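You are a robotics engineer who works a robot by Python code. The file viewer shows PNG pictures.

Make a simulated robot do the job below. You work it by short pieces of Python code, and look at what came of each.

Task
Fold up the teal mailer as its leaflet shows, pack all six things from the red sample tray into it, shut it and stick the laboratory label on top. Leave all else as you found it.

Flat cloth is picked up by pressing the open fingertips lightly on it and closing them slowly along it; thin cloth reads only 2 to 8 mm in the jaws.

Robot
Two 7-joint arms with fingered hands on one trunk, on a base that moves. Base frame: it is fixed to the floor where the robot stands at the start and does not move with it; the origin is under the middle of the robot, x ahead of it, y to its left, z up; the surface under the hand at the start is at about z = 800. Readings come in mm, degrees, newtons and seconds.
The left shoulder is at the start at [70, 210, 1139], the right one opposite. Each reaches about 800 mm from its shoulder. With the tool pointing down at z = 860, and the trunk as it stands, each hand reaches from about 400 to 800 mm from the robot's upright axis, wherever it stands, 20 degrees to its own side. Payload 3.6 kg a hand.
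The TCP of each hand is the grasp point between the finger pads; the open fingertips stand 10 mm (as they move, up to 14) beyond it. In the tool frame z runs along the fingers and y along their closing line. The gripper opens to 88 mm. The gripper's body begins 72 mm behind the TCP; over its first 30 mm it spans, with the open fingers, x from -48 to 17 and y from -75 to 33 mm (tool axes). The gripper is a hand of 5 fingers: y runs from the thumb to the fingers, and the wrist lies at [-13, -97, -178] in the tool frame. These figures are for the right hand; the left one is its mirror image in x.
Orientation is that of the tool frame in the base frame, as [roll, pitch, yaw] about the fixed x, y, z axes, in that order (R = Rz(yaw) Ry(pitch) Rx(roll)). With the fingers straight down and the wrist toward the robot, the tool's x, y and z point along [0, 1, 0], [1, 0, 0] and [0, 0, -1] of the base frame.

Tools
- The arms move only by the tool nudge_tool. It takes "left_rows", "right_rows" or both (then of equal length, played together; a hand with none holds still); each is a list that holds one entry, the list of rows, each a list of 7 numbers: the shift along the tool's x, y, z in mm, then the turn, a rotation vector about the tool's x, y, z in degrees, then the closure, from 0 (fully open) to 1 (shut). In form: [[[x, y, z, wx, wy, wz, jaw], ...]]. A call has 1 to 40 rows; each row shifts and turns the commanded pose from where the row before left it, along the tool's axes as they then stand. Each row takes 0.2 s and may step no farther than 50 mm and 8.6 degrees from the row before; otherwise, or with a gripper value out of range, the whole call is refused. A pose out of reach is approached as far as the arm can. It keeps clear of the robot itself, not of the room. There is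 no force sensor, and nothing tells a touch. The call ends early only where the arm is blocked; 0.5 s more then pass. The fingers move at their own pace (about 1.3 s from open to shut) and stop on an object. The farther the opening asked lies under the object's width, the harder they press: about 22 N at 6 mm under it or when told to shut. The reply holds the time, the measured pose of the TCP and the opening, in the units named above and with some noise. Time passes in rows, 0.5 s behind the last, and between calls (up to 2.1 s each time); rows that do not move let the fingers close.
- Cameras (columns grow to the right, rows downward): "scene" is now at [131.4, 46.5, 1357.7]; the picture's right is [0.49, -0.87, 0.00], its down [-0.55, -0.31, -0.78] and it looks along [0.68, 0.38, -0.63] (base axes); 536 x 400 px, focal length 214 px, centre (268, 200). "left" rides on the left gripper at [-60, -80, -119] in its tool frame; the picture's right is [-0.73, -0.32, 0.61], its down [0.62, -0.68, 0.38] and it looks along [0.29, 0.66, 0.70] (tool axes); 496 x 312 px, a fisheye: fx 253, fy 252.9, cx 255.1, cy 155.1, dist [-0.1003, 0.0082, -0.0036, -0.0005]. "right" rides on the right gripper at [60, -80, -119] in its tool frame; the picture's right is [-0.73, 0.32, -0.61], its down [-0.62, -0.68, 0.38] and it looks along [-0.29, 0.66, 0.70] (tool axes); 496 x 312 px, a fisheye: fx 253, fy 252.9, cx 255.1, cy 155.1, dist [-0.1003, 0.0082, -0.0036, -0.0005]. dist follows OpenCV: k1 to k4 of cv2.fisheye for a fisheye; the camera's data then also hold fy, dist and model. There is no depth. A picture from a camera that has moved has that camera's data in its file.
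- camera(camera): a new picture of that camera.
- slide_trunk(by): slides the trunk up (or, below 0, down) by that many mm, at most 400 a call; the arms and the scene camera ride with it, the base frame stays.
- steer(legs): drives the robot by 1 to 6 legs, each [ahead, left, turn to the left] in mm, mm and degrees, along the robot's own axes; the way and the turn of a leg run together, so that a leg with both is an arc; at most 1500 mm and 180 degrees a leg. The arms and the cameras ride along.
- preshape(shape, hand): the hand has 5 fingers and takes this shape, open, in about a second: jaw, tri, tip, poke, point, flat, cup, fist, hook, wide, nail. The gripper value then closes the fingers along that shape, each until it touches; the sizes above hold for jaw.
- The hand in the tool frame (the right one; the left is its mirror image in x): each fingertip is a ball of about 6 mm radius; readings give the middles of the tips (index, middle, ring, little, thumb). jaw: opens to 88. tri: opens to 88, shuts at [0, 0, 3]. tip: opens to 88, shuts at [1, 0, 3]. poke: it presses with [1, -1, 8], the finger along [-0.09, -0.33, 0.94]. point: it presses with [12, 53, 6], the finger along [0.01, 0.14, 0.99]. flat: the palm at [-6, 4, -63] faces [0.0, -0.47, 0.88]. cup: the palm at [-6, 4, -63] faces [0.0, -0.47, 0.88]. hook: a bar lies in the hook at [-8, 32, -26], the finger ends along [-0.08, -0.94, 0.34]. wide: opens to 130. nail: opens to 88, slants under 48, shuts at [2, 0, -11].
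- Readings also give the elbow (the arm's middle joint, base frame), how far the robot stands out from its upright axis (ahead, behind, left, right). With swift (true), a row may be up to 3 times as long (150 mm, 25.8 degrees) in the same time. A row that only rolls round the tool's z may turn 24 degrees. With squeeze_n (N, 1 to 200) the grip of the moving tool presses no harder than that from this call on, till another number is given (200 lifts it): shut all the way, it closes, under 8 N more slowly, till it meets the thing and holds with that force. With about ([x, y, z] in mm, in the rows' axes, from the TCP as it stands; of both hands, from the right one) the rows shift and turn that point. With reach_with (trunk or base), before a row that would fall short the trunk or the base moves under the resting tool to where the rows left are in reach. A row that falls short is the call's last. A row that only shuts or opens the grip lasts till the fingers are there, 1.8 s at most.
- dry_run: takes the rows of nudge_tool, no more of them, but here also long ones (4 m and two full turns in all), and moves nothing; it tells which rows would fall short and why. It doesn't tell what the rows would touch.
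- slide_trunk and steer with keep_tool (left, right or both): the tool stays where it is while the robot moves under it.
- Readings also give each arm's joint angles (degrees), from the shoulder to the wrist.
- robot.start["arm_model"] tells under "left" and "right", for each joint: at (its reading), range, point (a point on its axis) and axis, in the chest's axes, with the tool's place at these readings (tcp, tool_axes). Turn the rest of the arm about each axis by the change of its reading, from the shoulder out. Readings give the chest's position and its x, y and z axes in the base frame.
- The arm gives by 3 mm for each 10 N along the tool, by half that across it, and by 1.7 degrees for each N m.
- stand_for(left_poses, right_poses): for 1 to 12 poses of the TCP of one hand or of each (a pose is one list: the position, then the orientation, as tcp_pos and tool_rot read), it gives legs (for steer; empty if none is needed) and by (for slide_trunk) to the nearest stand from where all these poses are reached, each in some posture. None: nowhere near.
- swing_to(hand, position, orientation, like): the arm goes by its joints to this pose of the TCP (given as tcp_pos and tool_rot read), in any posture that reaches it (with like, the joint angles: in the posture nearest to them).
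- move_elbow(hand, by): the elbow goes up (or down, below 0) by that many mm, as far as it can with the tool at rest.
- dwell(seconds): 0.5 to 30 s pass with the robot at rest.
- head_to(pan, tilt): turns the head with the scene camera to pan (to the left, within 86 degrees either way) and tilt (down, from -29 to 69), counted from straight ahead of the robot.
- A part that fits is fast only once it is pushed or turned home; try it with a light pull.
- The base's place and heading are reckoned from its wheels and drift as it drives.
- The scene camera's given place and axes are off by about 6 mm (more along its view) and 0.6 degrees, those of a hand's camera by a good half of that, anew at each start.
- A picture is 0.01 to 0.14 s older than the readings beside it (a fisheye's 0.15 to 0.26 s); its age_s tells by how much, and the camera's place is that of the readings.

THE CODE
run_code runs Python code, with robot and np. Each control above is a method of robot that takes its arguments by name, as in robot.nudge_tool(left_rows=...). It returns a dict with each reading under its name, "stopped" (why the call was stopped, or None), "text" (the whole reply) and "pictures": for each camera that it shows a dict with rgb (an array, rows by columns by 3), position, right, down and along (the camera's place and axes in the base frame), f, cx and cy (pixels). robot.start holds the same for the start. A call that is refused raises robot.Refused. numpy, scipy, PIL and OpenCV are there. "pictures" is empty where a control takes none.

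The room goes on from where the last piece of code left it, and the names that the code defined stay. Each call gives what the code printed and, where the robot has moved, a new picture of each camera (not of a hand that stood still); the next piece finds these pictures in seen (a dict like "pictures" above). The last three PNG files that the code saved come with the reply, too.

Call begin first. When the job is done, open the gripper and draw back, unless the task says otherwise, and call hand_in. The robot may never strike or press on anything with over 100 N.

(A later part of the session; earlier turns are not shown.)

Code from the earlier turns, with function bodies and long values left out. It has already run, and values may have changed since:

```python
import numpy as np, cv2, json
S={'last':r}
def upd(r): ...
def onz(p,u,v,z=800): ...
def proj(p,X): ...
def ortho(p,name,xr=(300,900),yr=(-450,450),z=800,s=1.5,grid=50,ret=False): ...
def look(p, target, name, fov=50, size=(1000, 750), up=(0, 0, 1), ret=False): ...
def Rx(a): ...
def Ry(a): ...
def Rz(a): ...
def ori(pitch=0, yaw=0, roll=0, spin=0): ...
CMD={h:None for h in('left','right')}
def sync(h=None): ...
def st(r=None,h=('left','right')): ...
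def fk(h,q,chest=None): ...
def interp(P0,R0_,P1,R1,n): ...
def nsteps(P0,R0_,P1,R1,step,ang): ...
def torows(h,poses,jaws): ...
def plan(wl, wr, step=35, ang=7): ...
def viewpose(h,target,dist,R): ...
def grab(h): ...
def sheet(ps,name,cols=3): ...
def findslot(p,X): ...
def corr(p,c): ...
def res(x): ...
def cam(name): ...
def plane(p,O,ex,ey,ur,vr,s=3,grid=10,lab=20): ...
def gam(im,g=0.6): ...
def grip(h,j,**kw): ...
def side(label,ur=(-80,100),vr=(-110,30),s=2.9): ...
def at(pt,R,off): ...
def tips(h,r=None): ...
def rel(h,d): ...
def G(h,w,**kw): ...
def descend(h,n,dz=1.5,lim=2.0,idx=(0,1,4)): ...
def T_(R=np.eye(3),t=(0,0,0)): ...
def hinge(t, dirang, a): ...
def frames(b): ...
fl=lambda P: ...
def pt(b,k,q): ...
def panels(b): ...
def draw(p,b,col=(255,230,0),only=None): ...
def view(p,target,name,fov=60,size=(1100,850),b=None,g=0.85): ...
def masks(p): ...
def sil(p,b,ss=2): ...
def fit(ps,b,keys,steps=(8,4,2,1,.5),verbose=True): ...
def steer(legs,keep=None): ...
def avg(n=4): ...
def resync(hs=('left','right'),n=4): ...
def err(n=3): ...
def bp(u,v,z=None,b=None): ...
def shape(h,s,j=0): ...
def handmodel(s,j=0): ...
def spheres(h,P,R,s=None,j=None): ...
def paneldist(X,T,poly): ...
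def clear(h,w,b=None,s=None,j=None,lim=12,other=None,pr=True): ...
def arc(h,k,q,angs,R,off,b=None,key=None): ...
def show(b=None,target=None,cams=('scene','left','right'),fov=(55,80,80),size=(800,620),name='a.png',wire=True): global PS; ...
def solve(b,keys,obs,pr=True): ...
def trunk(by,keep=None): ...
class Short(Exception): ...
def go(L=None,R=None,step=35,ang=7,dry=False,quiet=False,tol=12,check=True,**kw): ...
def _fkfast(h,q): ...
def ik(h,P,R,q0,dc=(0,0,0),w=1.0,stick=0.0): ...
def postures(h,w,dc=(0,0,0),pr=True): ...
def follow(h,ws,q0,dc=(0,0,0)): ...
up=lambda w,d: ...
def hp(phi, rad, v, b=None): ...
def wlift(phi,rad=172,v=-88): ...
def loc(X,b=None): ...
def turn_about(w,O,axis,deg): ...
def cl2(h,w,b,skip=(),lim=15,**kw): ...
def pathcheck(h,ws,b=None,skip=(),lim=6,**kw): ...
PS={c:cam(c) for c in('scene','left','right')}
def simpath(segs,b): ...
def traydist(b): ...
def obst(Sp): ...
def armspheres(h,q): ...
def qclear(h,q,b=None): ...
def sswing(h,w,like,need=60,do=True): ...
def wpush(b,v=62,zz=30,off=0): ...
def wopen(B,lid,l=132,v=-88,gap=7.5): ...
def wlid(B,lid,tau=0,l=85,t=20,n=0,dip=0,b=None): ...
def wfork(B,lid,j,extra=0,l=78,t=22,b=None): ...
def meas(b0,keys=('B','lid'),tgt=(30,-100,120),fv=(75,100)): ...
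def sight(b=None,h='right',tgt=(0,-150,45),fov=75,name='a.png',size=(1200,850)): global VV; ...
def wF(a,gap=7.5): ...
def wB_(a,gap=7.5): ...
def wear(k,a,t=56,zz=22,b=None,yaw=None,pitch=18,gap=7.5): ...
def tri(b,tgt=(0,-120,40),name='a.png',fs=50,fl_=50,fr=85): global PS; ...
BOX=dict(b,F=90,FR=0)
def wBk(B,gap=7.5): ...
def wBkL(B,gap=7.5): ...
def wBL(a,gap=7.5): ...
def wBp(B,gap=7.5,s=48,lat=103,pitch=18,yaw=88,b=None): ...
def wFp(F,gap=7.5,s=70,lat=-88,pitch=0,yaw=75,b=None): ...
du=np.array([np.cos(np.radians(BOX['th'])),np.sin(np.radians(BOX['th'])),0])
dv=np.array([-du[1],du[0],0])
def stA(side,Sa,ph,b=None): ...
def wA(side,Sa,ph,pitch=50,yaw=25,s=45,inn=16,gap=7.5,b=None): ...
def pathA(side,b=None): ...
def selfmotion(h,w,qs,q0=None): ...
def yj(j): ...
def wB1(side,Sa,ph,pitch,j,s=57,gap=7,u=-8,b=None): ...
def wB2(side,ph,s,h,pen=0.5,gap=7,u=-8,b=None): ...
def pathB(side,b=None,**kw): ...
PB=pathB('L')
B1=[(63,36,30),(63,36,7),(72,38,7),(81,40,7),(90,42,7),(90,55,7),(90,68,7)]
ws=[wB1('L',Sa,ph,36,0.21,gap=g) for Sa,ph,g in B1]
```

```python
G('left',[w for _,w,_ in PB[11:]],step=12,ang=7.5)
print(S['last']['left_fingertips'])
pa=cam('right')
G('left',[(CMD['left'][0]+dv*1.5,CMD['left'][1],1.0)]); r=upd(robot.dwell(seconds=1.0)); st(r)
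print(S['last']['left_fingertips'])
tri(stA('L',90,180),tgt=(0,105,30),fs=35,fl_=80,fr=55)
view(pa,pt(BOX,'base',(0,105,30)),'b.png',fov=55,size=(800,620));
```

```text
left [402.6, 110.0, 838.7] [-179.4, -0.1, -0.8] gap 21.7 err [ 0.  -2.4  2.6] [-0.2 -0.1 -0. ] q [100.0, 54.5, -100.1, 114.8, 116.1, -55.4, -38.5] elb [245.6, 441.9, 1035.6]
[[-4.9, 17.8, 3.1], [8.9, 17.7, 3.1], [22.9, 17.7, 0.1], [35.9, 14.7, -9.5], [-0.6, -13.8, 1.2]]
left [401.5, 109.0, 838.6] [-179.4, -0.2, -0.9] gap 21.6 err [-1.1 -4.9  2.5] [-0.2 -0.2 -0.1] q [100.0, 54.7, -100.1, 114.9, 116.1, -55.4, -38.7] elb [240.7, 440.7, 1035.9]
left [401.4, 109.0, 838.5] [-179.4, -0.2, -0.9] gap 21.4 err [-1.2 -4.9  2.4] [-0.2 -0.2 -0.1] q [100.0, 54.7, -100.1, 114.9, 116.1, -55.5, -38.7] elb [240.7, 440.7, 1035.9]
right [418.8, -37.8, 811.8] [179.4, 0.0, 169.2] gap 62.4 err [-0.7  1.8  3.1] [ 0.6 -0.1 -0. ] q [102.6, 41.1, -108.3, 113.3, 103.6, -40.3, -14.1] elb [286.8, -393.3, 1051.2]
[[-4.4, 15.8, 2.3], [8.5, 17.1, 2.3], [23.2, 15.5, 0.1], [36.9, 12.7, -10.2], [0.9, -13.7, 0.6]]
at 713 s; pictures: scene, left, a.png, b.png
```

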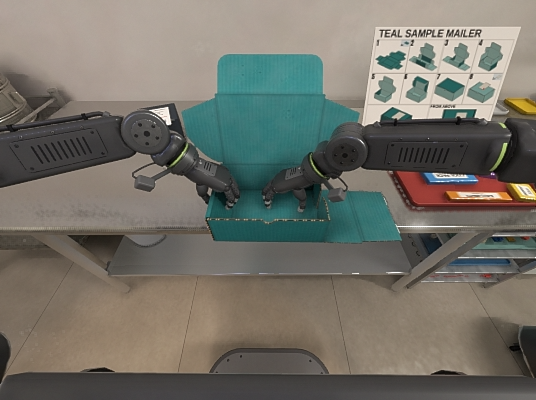

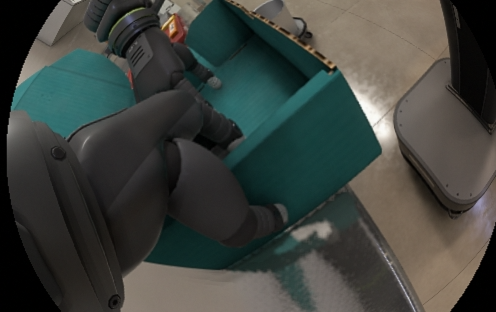

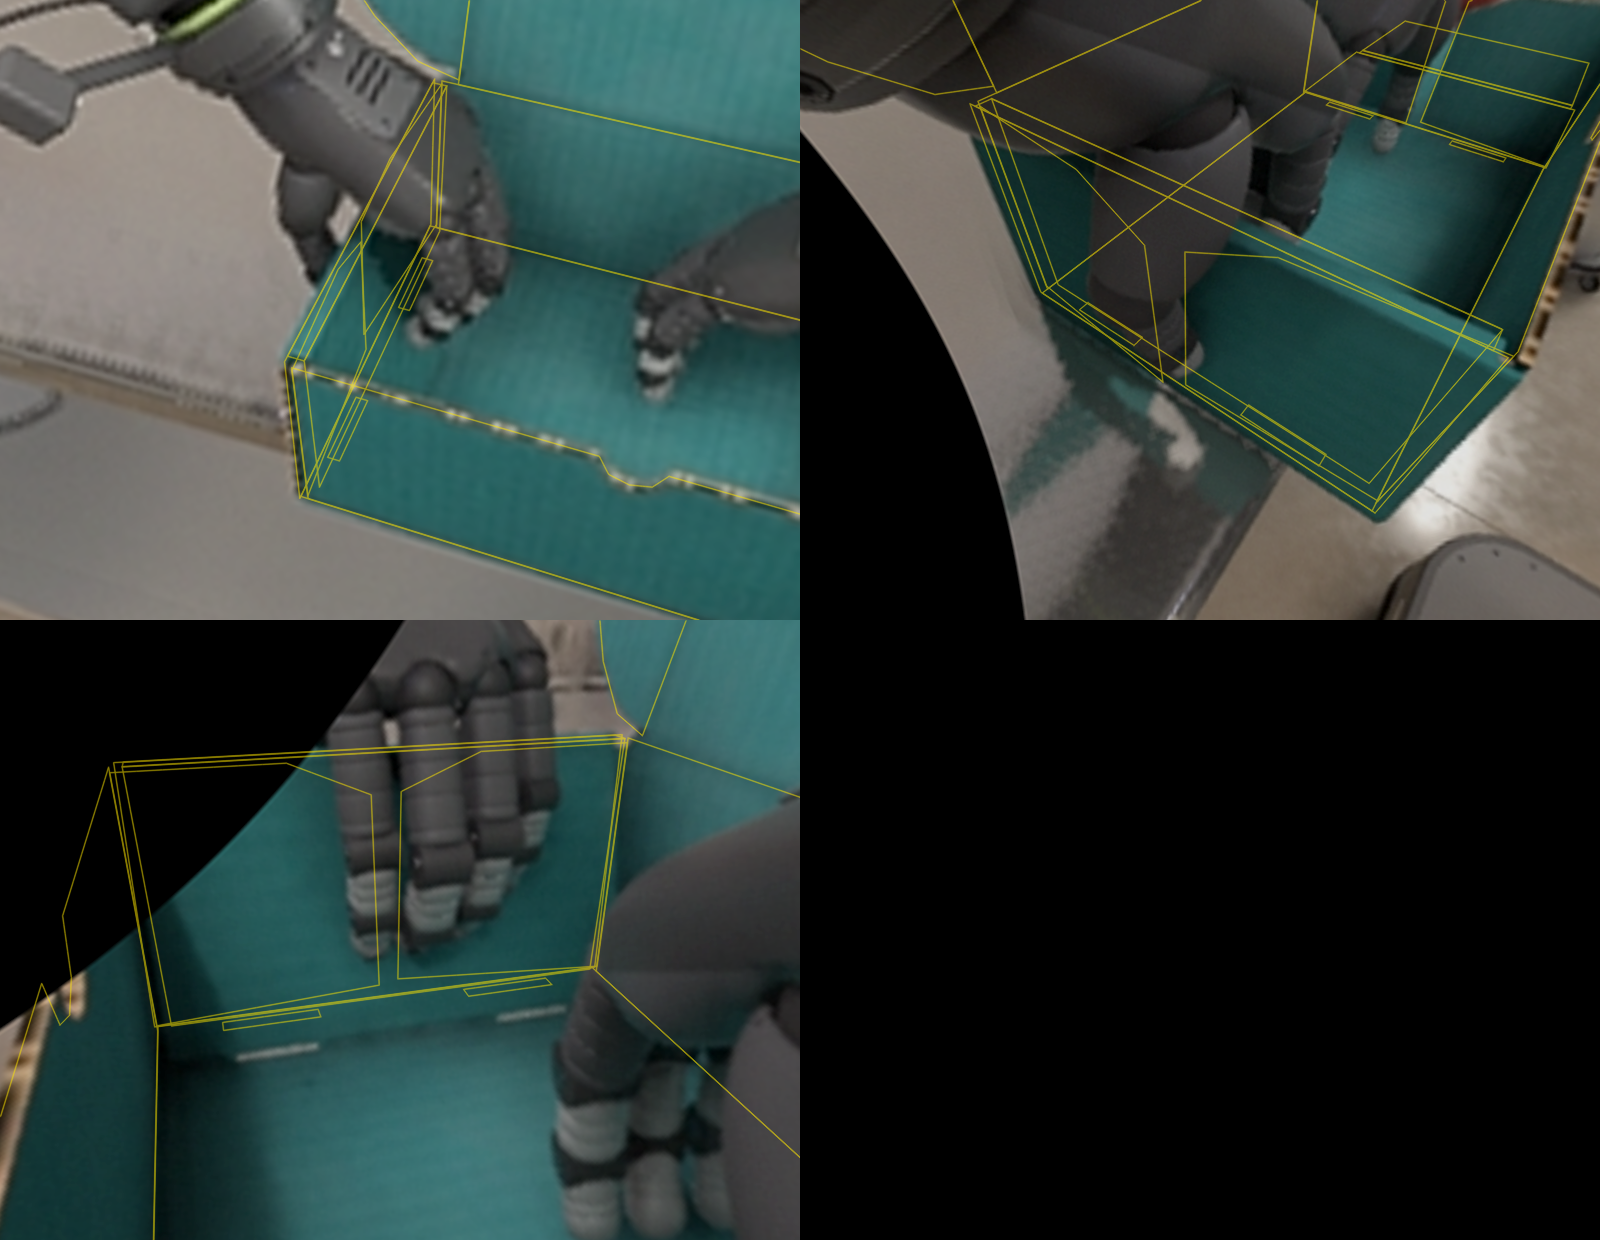

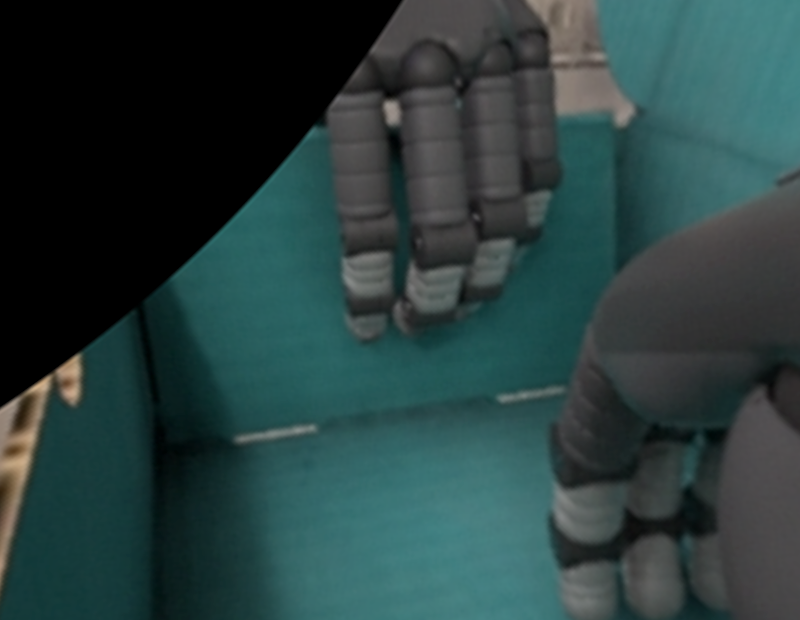

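```python
T=pt(BOX,'base',(0,105,30))
vr=look(PS['right'],T,None,fov=55,size=(800,620)); vl=look(PS['left'],T,None,fov=80,size=(800,620)); vs=look(PS['scene'],T,None,fov=35,size=(800,620))
for uv in ((237,1058-620),(318,1046-620),(498,1018-620),(565,1009-620)): print('tab',loc(onz(vr,uv,803.5)).round(1))
print(loc(np.array(PS['right']['position'])),loc(np.array(PS['left']['position'])))
view(PS['right'],pt(BOX,'base',(-40,95,5)),'a.png',fov=28,size=(1000,750),g=0.6)
view(PS['left'],pt(BOX,'base',(-70,115,80)),'b.png',fov=35,size=(1000,750),g=0.6,b=stA('L',90,165));
```

```text
Traceback (most recent call last):
  File "code126", line 3, in <module>
    for uv in ((237,1058-620),(318,1046-620),(498,1018-620),(565,1009-620)): print('tab',loc(onz(vr,uv,803.5)).round(1))
                                                                                             ~~~^^^^^^^^^^^^^
  File "code3", line 16, in onz
    d=ray(p,u,v); o=np.array(p['position']); return o+d*(z-o[2])/d[2]
  File "code3", line 12, in ray
    d=np.array([(u-p['cx'])/p['f'],(v-p['cy'])/p['f'],1.])
                 ~^~~~~~~~
TypeError: unsupported operand type(s) for -: 'tuple' and 'float'
at 713 s; pictures: none, as the robot has not moved
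```

```python
for uv in ((237,1058-620),(318,1046-620),(498,1018-620),(565,1009-620)): print('tab',loc(onz(vr,*uv,803.5)).round(1))
print(loc(np.array(PS['right']['position'])),loc(np.array(PS['left']['position'])))
view(PS['right'],pt(BOX,'base',(-40,95,5)),'a.png',fov=28,size=(1000,750),g=0.6)
view(PS['left'],pt(BOX,'base',(-70,115,80)),'b.png',fov=35,size=(1000,750),g=0.6,b=stA('L',90,165));
```

```text
tab [-53.6  89.2   2.5]
tab [-29.8  89.2   2.5]
tab [28.1 89.8  2.5]
tab [51.2 89.3  2.5]
[ -58.  -104.7  129.5] [-63.1 189.  153.2]
at 713 s; pictures: a.png, b.png
```

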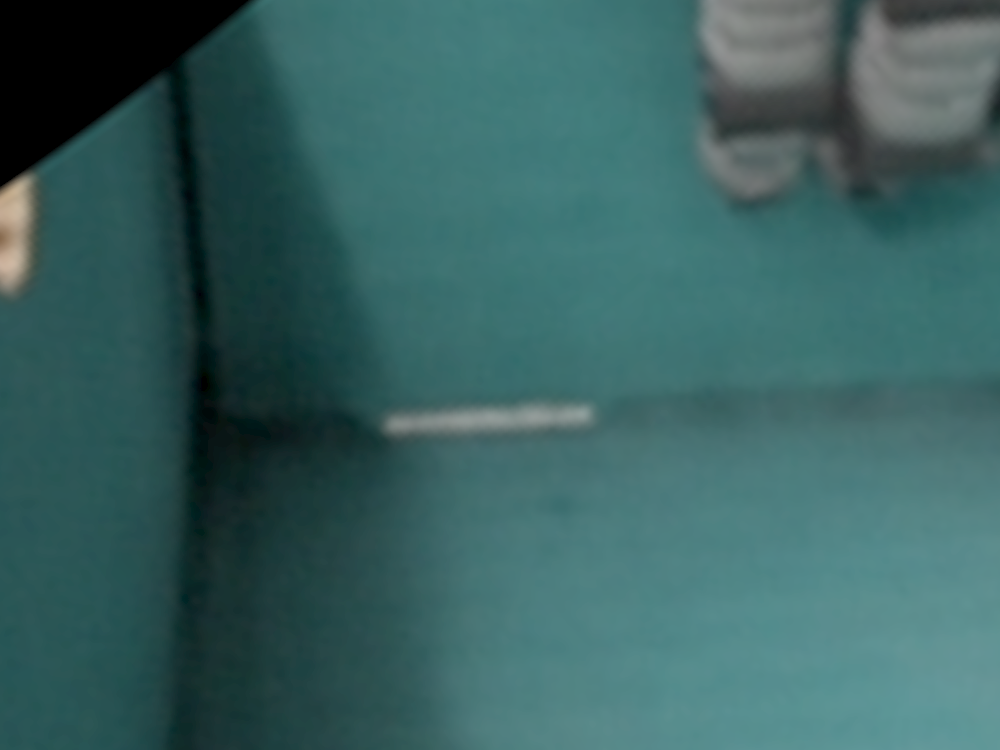

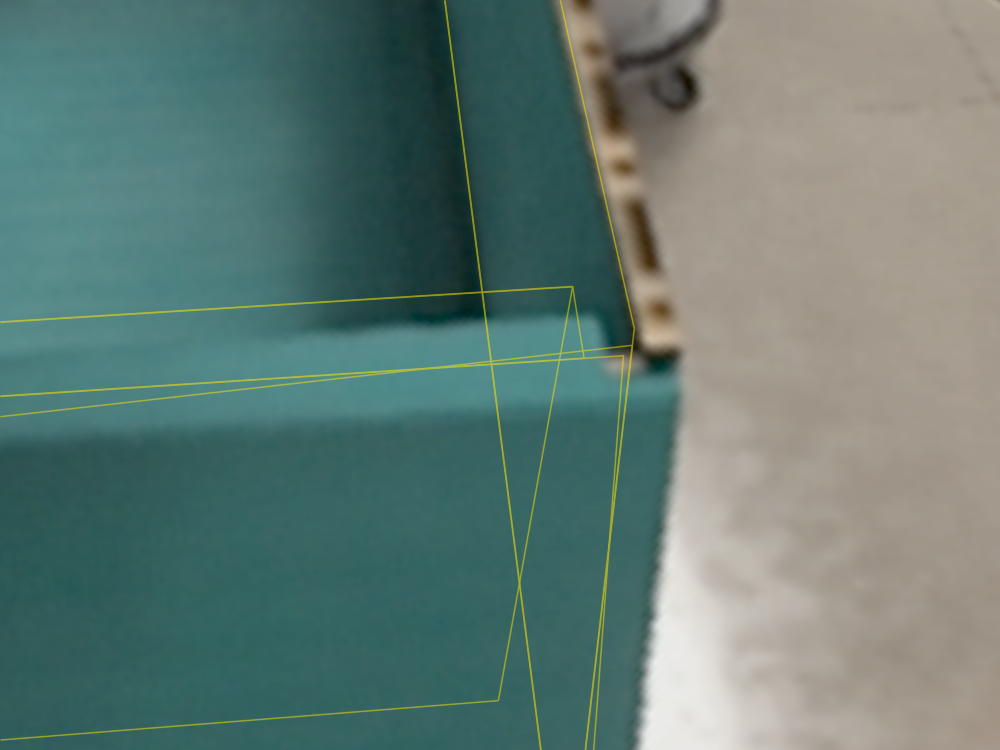

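```python
for d in ([0,0,3],[0,0,3],[0,0,3]):
    r=G('left',[(CMD['left'][0]+np.array(d)-dv*0.7,CMD['left'][1],1.0)],squeeze_n=200); print(r['left_fingertips'])
st(None,['right'])
tri(stA('L',90,180),tgt=(0,105,30),fs=35,fl_=80,fr=55)
```

```text
left [402.0, 110.7, 838.8] [-179.1, 0.0, -0.9] gap 20.3 err [-0.6 -2.5 -0.3] [ 0.1 -0.  -0.1] q [100.1, 54.7, -100.0, 114.9, 116.2, -55.9, -38.6] elb [240.7, 440.7, 1035.9]
[[-4.4, 15.8, 2.3], [8.5, 16.3, 1.4], [23.2, 15.5, 0.1], [36.3, 12.7, -9.8], [1.0, -12.9, 0.4]]
left [402.2, 110.9, 839.3] [-179.1, 0.1, -0.8] gap 16.1 err [-0.4 -1.6 -2.8] [ 0.1  0.1 -0. ] q [100.2, 54.7, -99.9, 115.1, 116.1, -56.0, -38.2] elb [244.5, 441.9, 1035.5]
[[-4.9, 13.2, 3.5], [9.8, 14.0, 2.2], [23.6, 13.8, -0.6], [35.8, 12.2, -9.3], [1.0, -11.8, 2.0]]
left [401.2, 111.8, 840.4] [-179.1, 0.2, -0.8] gap 12.0 err [-1.4 -0.  -4.7] [ 0.1  0.2 -0. ] q [100.4, 54.9, -99.7, 115.2, 116.2, -56.3, -38.1] elb [241.8, 440.8, 1036.9]
[[-2.9, 8.8, 1.6], [8.8, 9.9, 1.1], [23.0, 11.3, -0.9], [36.0, 8.8, -10.2], [0.9, -10.1, 0.5]]
right [419.0, -36.8, 812.6] [179.4, 0.0, 169.3] gap 62.5 err [-0.5  2.8  3.9] [ 0.6 -0.1  0.1] q [102.8, 41.2, -108.2, 113.5, 103.6, -40.3, -14.0] elb [286.8, -393.3, 1051.2]
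at 715 s; pictures: scene, left, a.png
```

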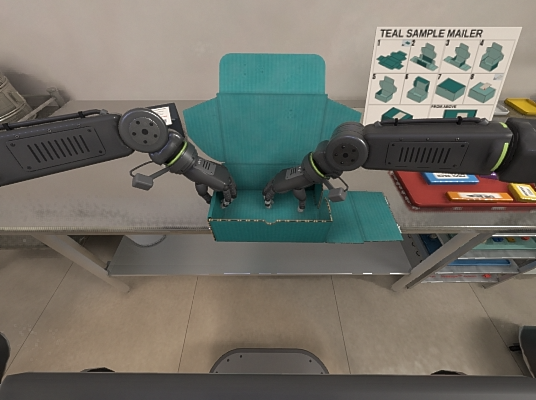

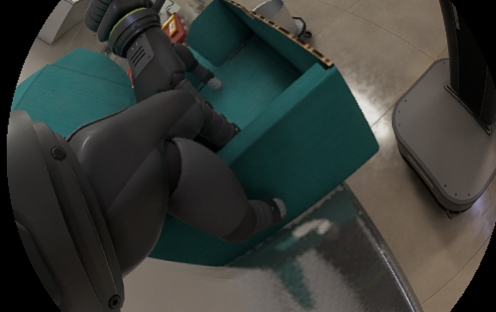

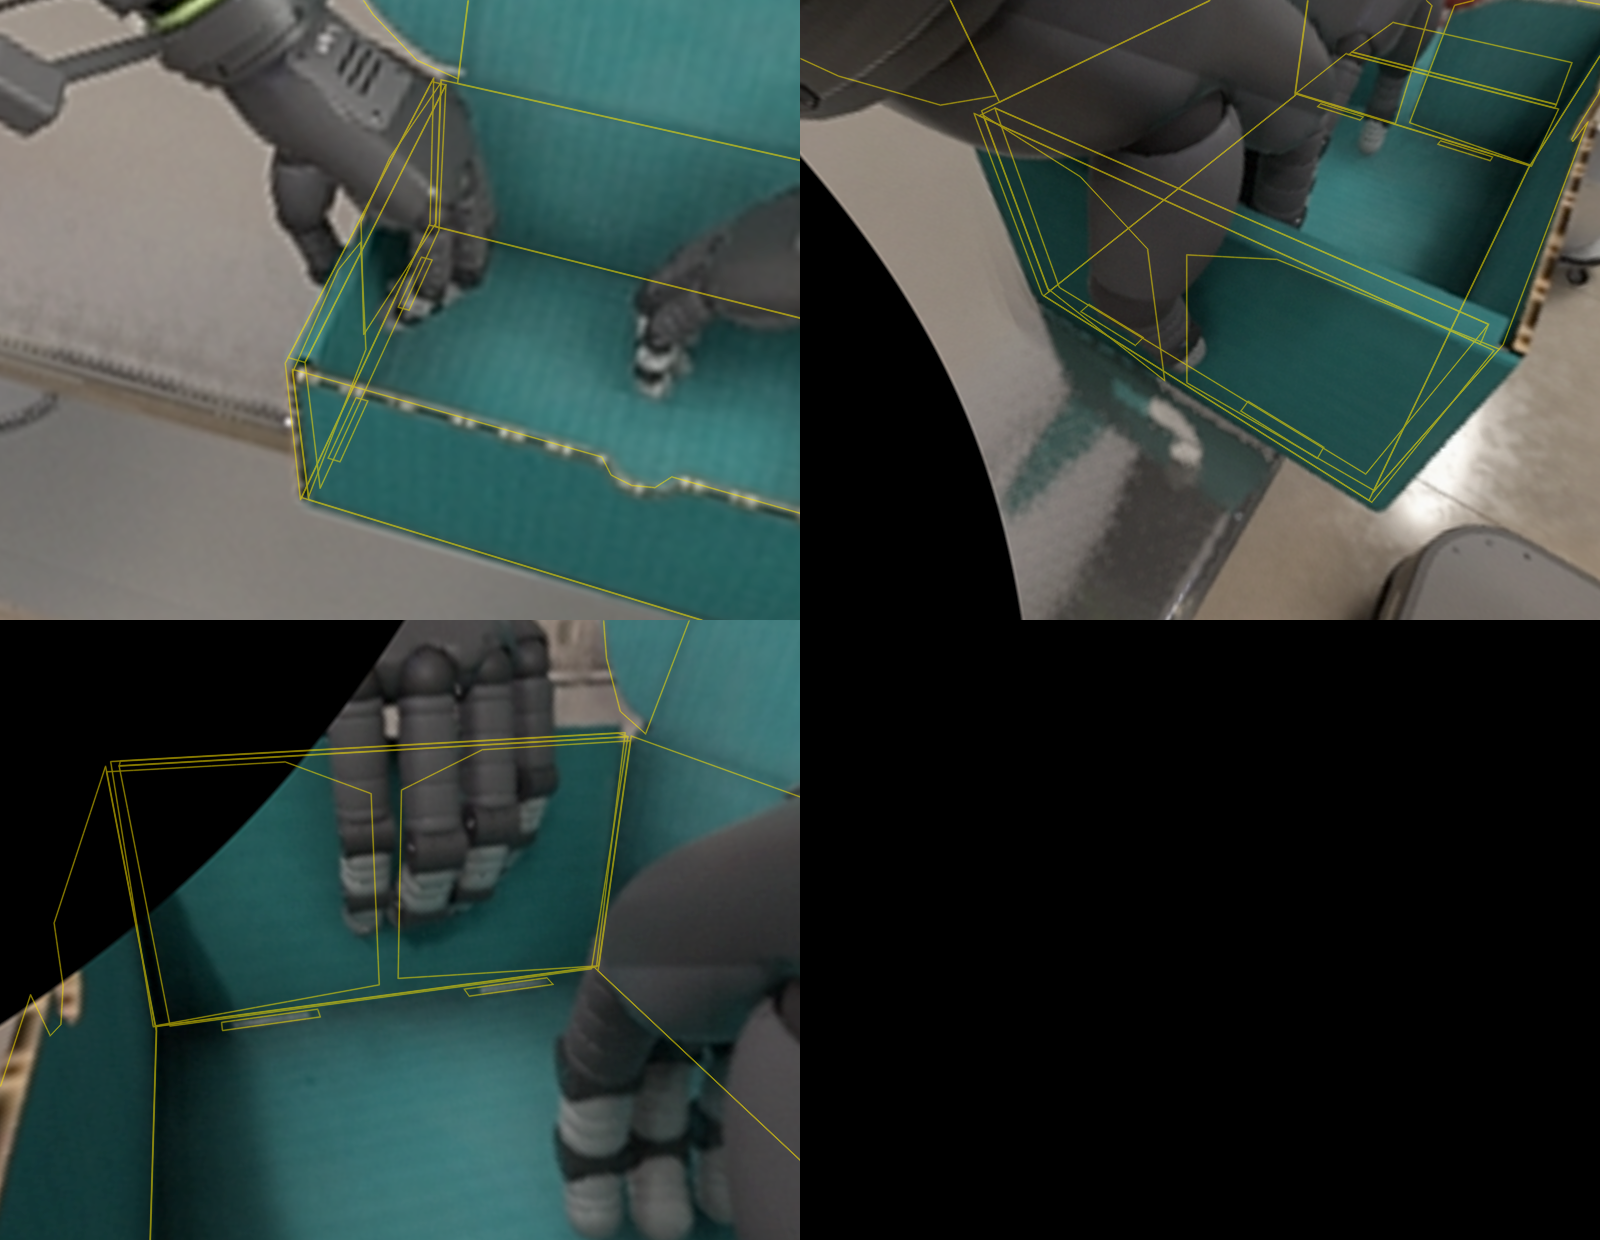

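```python
r=upd(robot.dwell(seconds=0.7)); st(r,['left'])
for d in (dv*1.5,dv*1.0+[0,0,1.5]):
    r=G('left',[(CMD['left'][0]+np.array(d),CMD['left'][1],1.0)]); print(r['left_fingertips'])
r=upd(robot.dwell(seconds=0.7)); st(r)
tri(stA('L',90,180),tgt=(0,105,30),fs=35,fl_=80,fr=55)
view(PS['right'],pt(BOX,'base',(0,110,5)),'b.png',fov=35,size=(1000,600),g=0.5);
```

```text
left [401.4, 111.4, 840.9] [-179.2, 0.2, -0.8] gap 9.1 err [-1.2 -0.4 -4.2] [ 0.   0.2 -0. ] q [100.4, 54.9, -99.6, 115.2, 116.2, -56.3, -38.1] elb [241.8, 440.8, 1036.9]
left [401.9, 111.5, 842.4] [-179.1, 0.1, -0.9] gap 5.4 err [-0.7 -1.8 -2.7] [ 0.1  0.1 -0.1] q [100.4, 55.1, -99.4, 115.1, 116.5, -56.7, -38.4] elb [239.0, 443.6, 1037.3]
[[-3.1, 7.0, 3.4], [10.3, 6.9, 2.6], [23.1, 10.2, -0.9], [39.5, 6.2, -10.9], [2.7, -10.3, 2.0]]
left [402.4, 114.3, 844.1] [-179.1, 0.1, -0.9] gap 4.5 err [-0.2 -0.  -2.5] [ 0.1  0.1 -0.1] q [100.4, 55.2, -99.3, 114.9, 116.7, -56.9, -38.6] elb [240.3, 443.0, 1037.8]
[[-4.1, 7.3, 3.4], [10.3, 6.9, 2.6], [23.1, 10.2, -0.9], [38.5, 7.2, -10.1], [2.7, -10.3, 2.0]]
left [402.4, 114.5, 844.1] [-179.1, 0.1, -0.9] gap 4.5 err [-0.2  0.2 -2.5] [ 0.1  0.1 -0.1] q [100.4, 55.2, -99.3, 114.9, 116.7, -57.0, -38.6] elb [240.3, 443.0, 1037.8]
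right [419.8, -37.2, 812.6] [178.9, 0.0, 169.2] gap 59.8 err [0.3 2.4 3.9] [ 1.1 -0.2 -0. ] q [102.6, 41.6, -108.2, 113.7, 103.6, -40.0, -14.1] elb [288.1, -393.9, 1050.0]
at 719 s; pictures: scene, left, a.png, b.png
```

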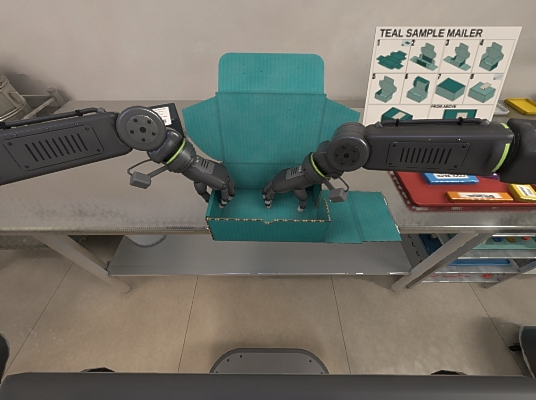

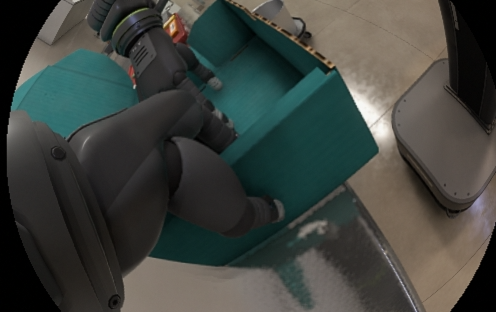

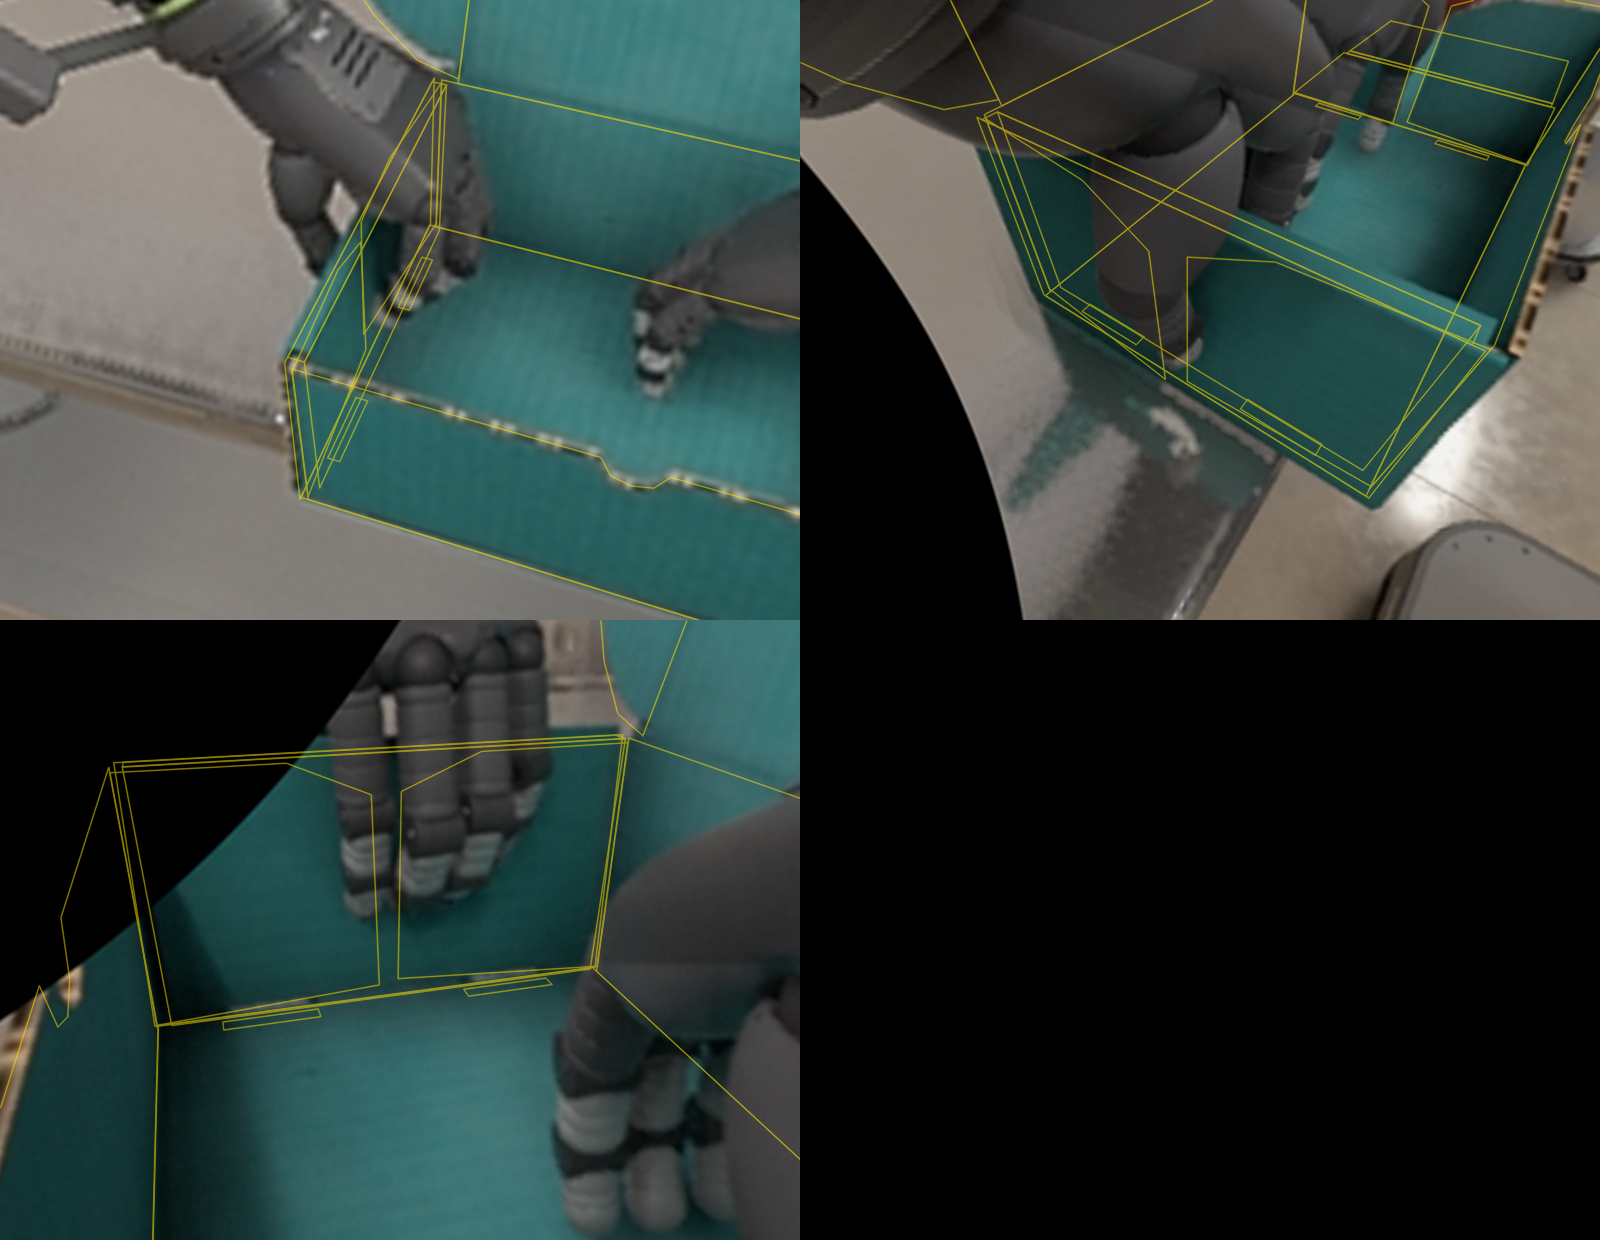

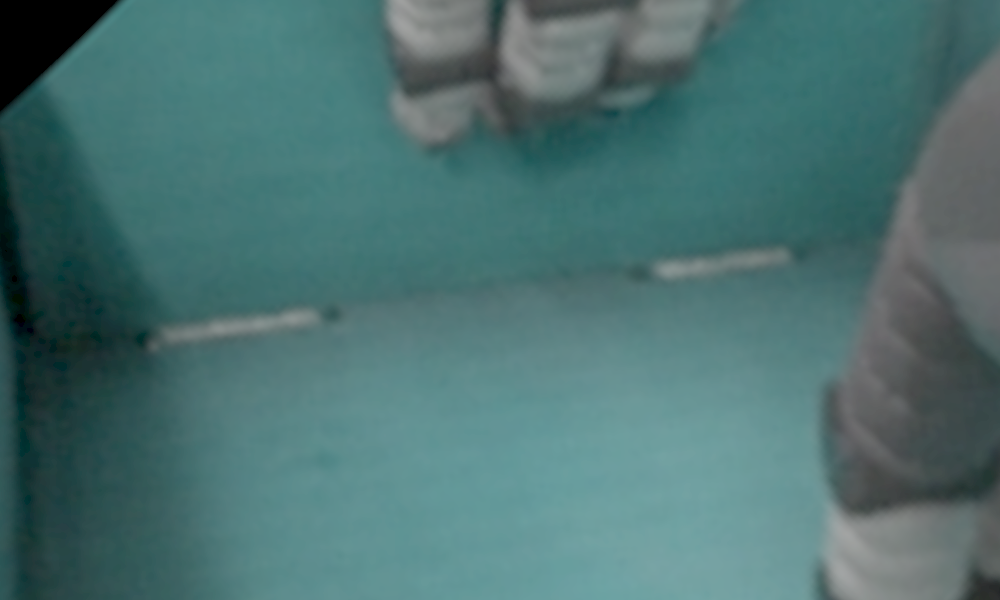

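```python
for d in ([0,0,-3.5],[0,0,-3.5],[0,0,-2.5]):
    r=G('left',[(CMD['left'][0]+np.array(d),CMD['left'][1],1.0)])
pa=cam('right')
G('left',[(CMD['left'][0]+np.array([0,0,2.]),CMD['left'][1],0.70)]); r=upd(robot.dwell(seconds=1.0)); st(r)
tri(stA('L',90,180),tgt=(0,105,30),fs=35,fl_=80,fr=55)
sheet([view(p,pt(BOX,'base',(0,110,5)),None,fov=35,size=(1000,500),g=0.5) for p in (pa,PS['right'])],'b.png',1)
```

```text
left [400.9, 114.7, 841.8] [-179.1, 0.0, -0.9] gap 4.5 err [-1.7  0.4 -1.3] [ 0.1 -0.  -0.1] q [100.1, 55.3, -99.4, 115.0, 116.4, -56.7, -38.7] elb [241.7, 443.8, 1034.4]
left [402.1, 114.7, 840.3] [-179.1, -0.1, -1.0] gap 4.6 err [-0.5  0.4  0.7] [ 0.1 -0.1 -0.2] q [99.9, 55.4, -99.4, 115.0, 116.2, -56.6, -38.8] elb [240.8, 444.5, 1036.3]
left [402.1, 114.4, 839.8] [-179.1, -0.2, -1.1] gap 4.8 err [-0.5  0.1  2.7] [ 0.1 -0.2 -0.3] q [99.8, 55.3, -99.3, 115.1, 116.0, -56.5, -38.8] elb [240.8, 442.6, 1036.0]
left [401.3, 114.4, 837.1] [-179.2, 0.1, -0.7] gap 27.5 err [-1.3  0.1 -2. ] [0.  0.1 0.1] q [99.5, 55.3, -99.4, 115.1, 115.8, -56.2, -38.6] elb [239.2, 441.5, 1034.7]
left [401.4, 114.5, 837.0] [-179.2, 0.1, -0.7] gap 27.5 err [-1.2  0.2 -2.1] [0.  0.1 0.1] q [99.5, 55.3, -99.4, 115.1, 115.8, -56.2, -38.6] elb [239.2, 441.5, 1034.7]
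right [419.6, -36.5, 812.8] [179.4, 0.0, 169.2] gap 60.8 err [0.1 3.1 4.1] [ 0.6 -0.1 -0. ] q [102.6, 41.2, -108.3, 113.4, 103.6, -40.3, -14.0] elb [286.9, -395.0, 1054.2]
at 725 s; pictures: scene, left, a.png, b.png
```

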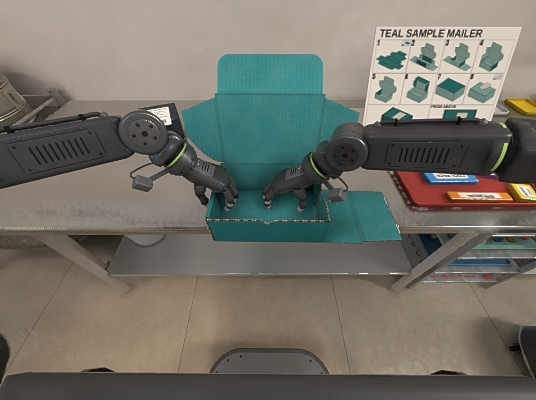

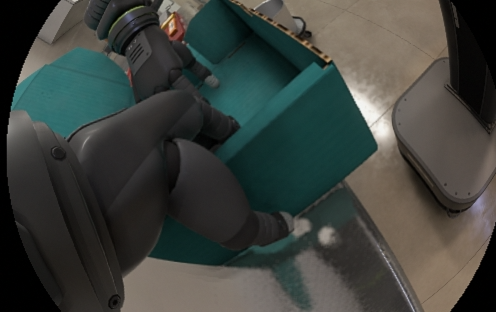

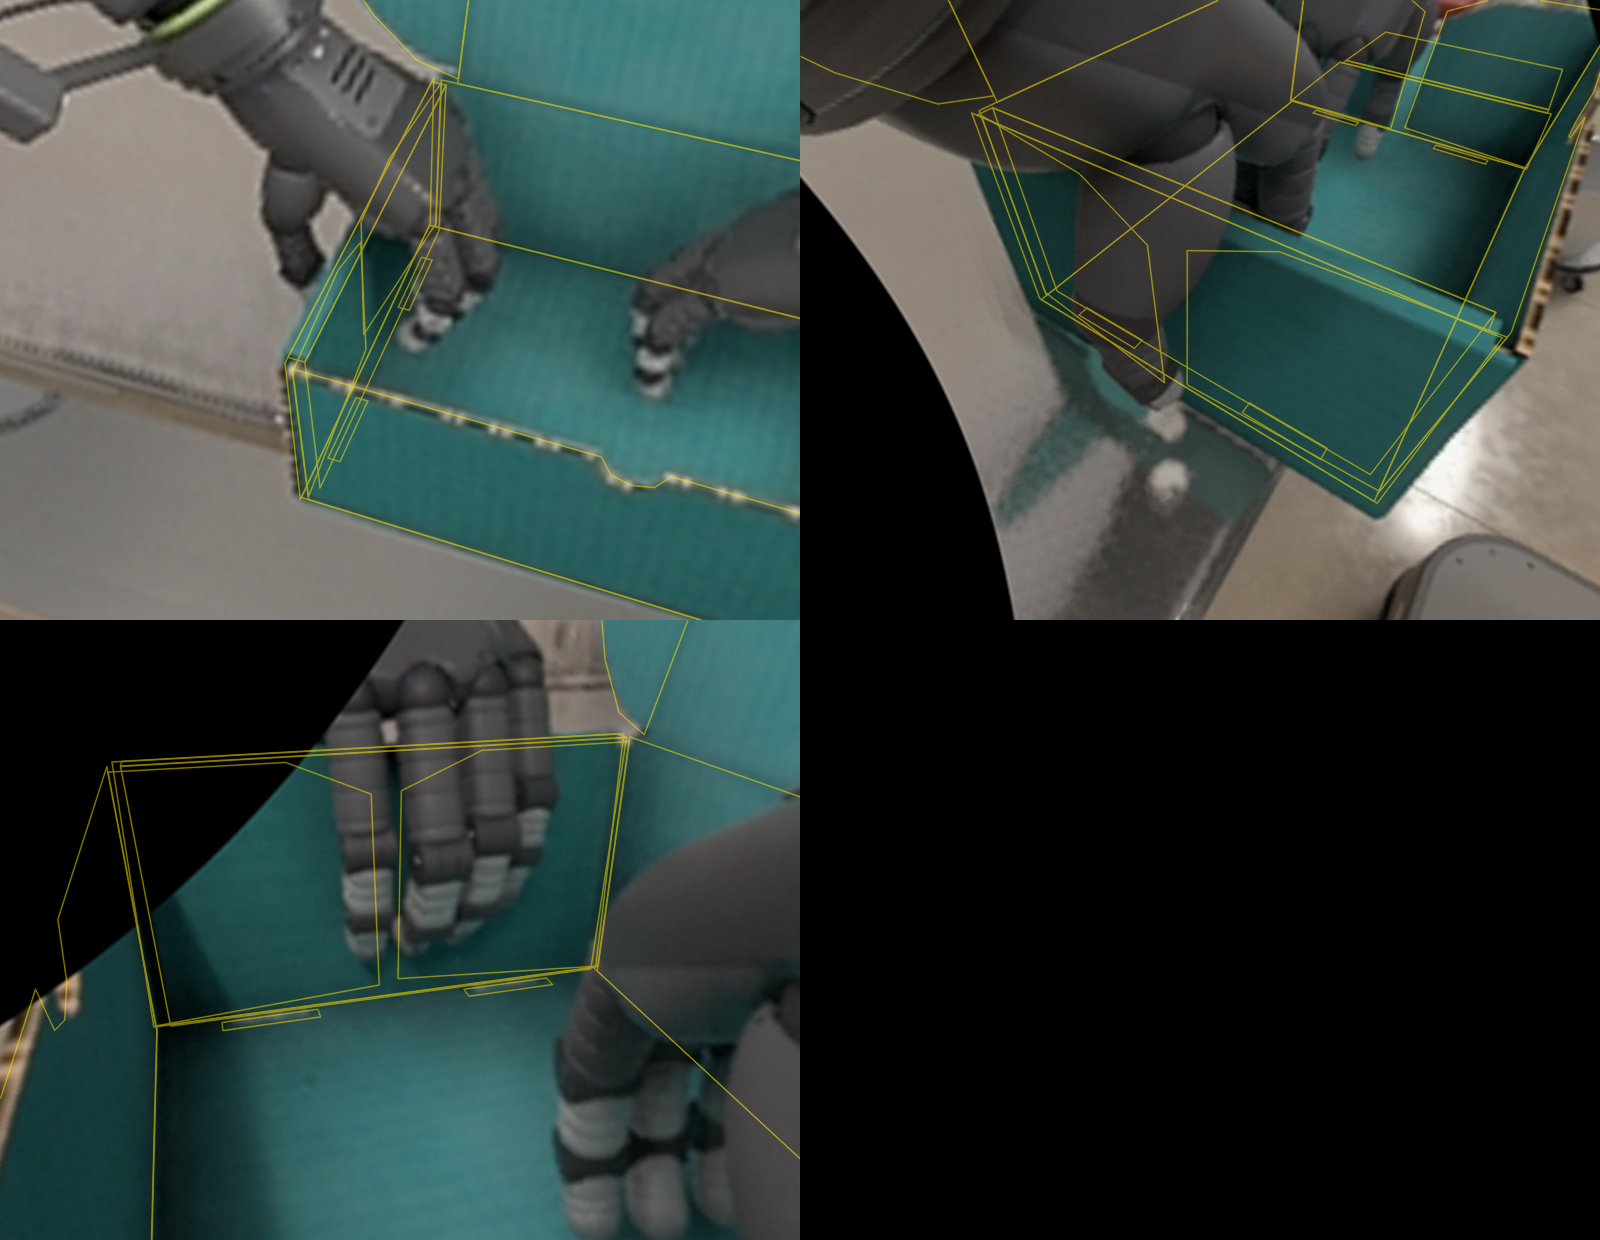

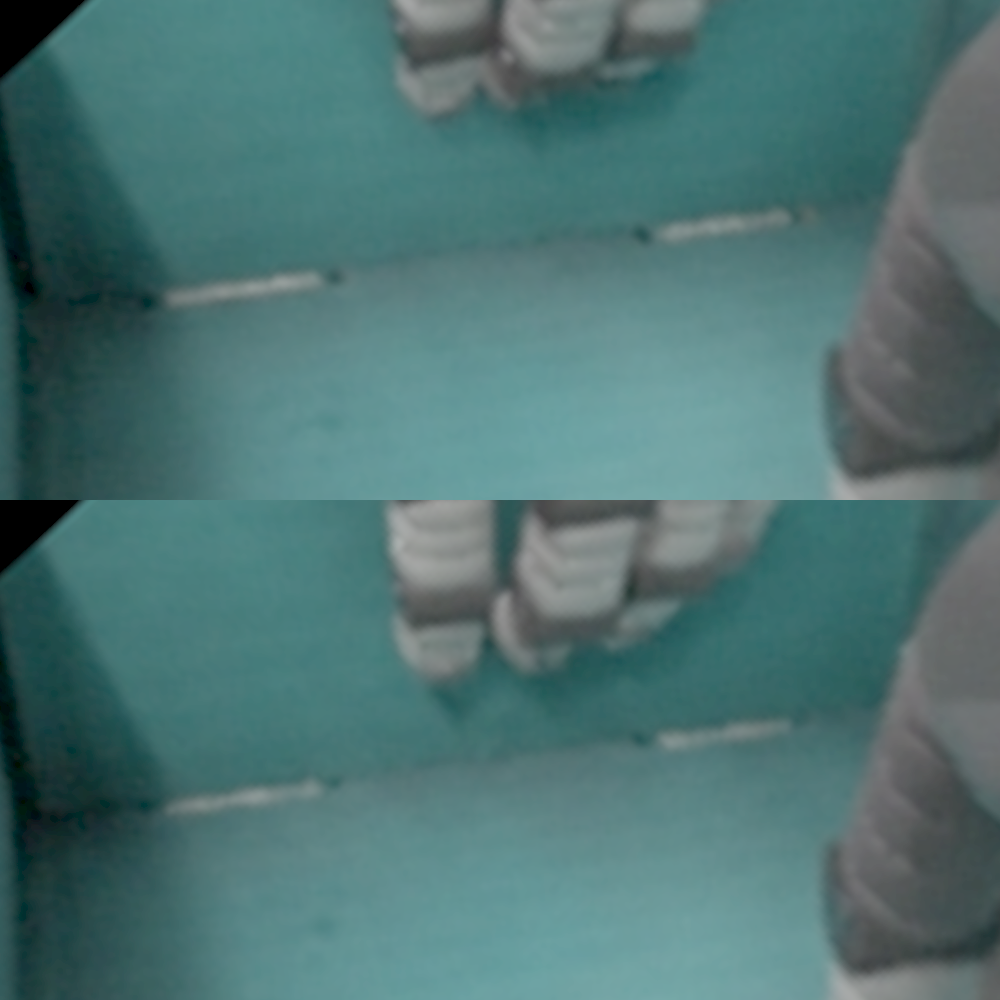

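```python
BOX.update(SL=90,IL=180,FL=90,BL=90)
G('left',[(CMD['left'][0],CMD['left'][1],0.45),(CMD['left'][0]+np.array([0,0,85]),CMD['left'][1],0.3)],step=20)
G('right',[rel('right',[0,0,15]),rel('right',-du*10+[0,0,125])],step=25)
b=fit([cam('scene')],dict(BOX),['x','y','th','B','lid'])
tri(b,tgt=(0,60,30),fs=55,fl_=80,fr=60)
view(PS['right'],pt(b,'base',(0,110,25)),'b.png',fov=45,size=(1000,700),g=0.55);
```

```text
left [402.1, 114.7, 921.8] [-179.2, 0.1, -0.7] gap 60.2 err [-0.5  0.4 -2.3] [0.  0.1 0.1] q [107.8, 54.1, -94.0, 112.0, 123.8, -65.4, -35.8] elb [240.8, 436.8, 1066.4]
right [407.8, -38.9, 932.2] [-180.0, -0.2, 169.3] gap 59.2 err [-1.7  0.6 -1.5] [0.  0.2 0.1] q [114.0, 42.3, -99.3, 112.7, 116.9, -53.5, -13.2] elb [269.0, -397.0, 1105.7]
{'x': 409.5, 'y': 0.0, 'th': -0.5, 'B': 87, 'lid': -14.3} cost 2317
at 729 s; pictures: scene, right, left, a.png, b.png
```

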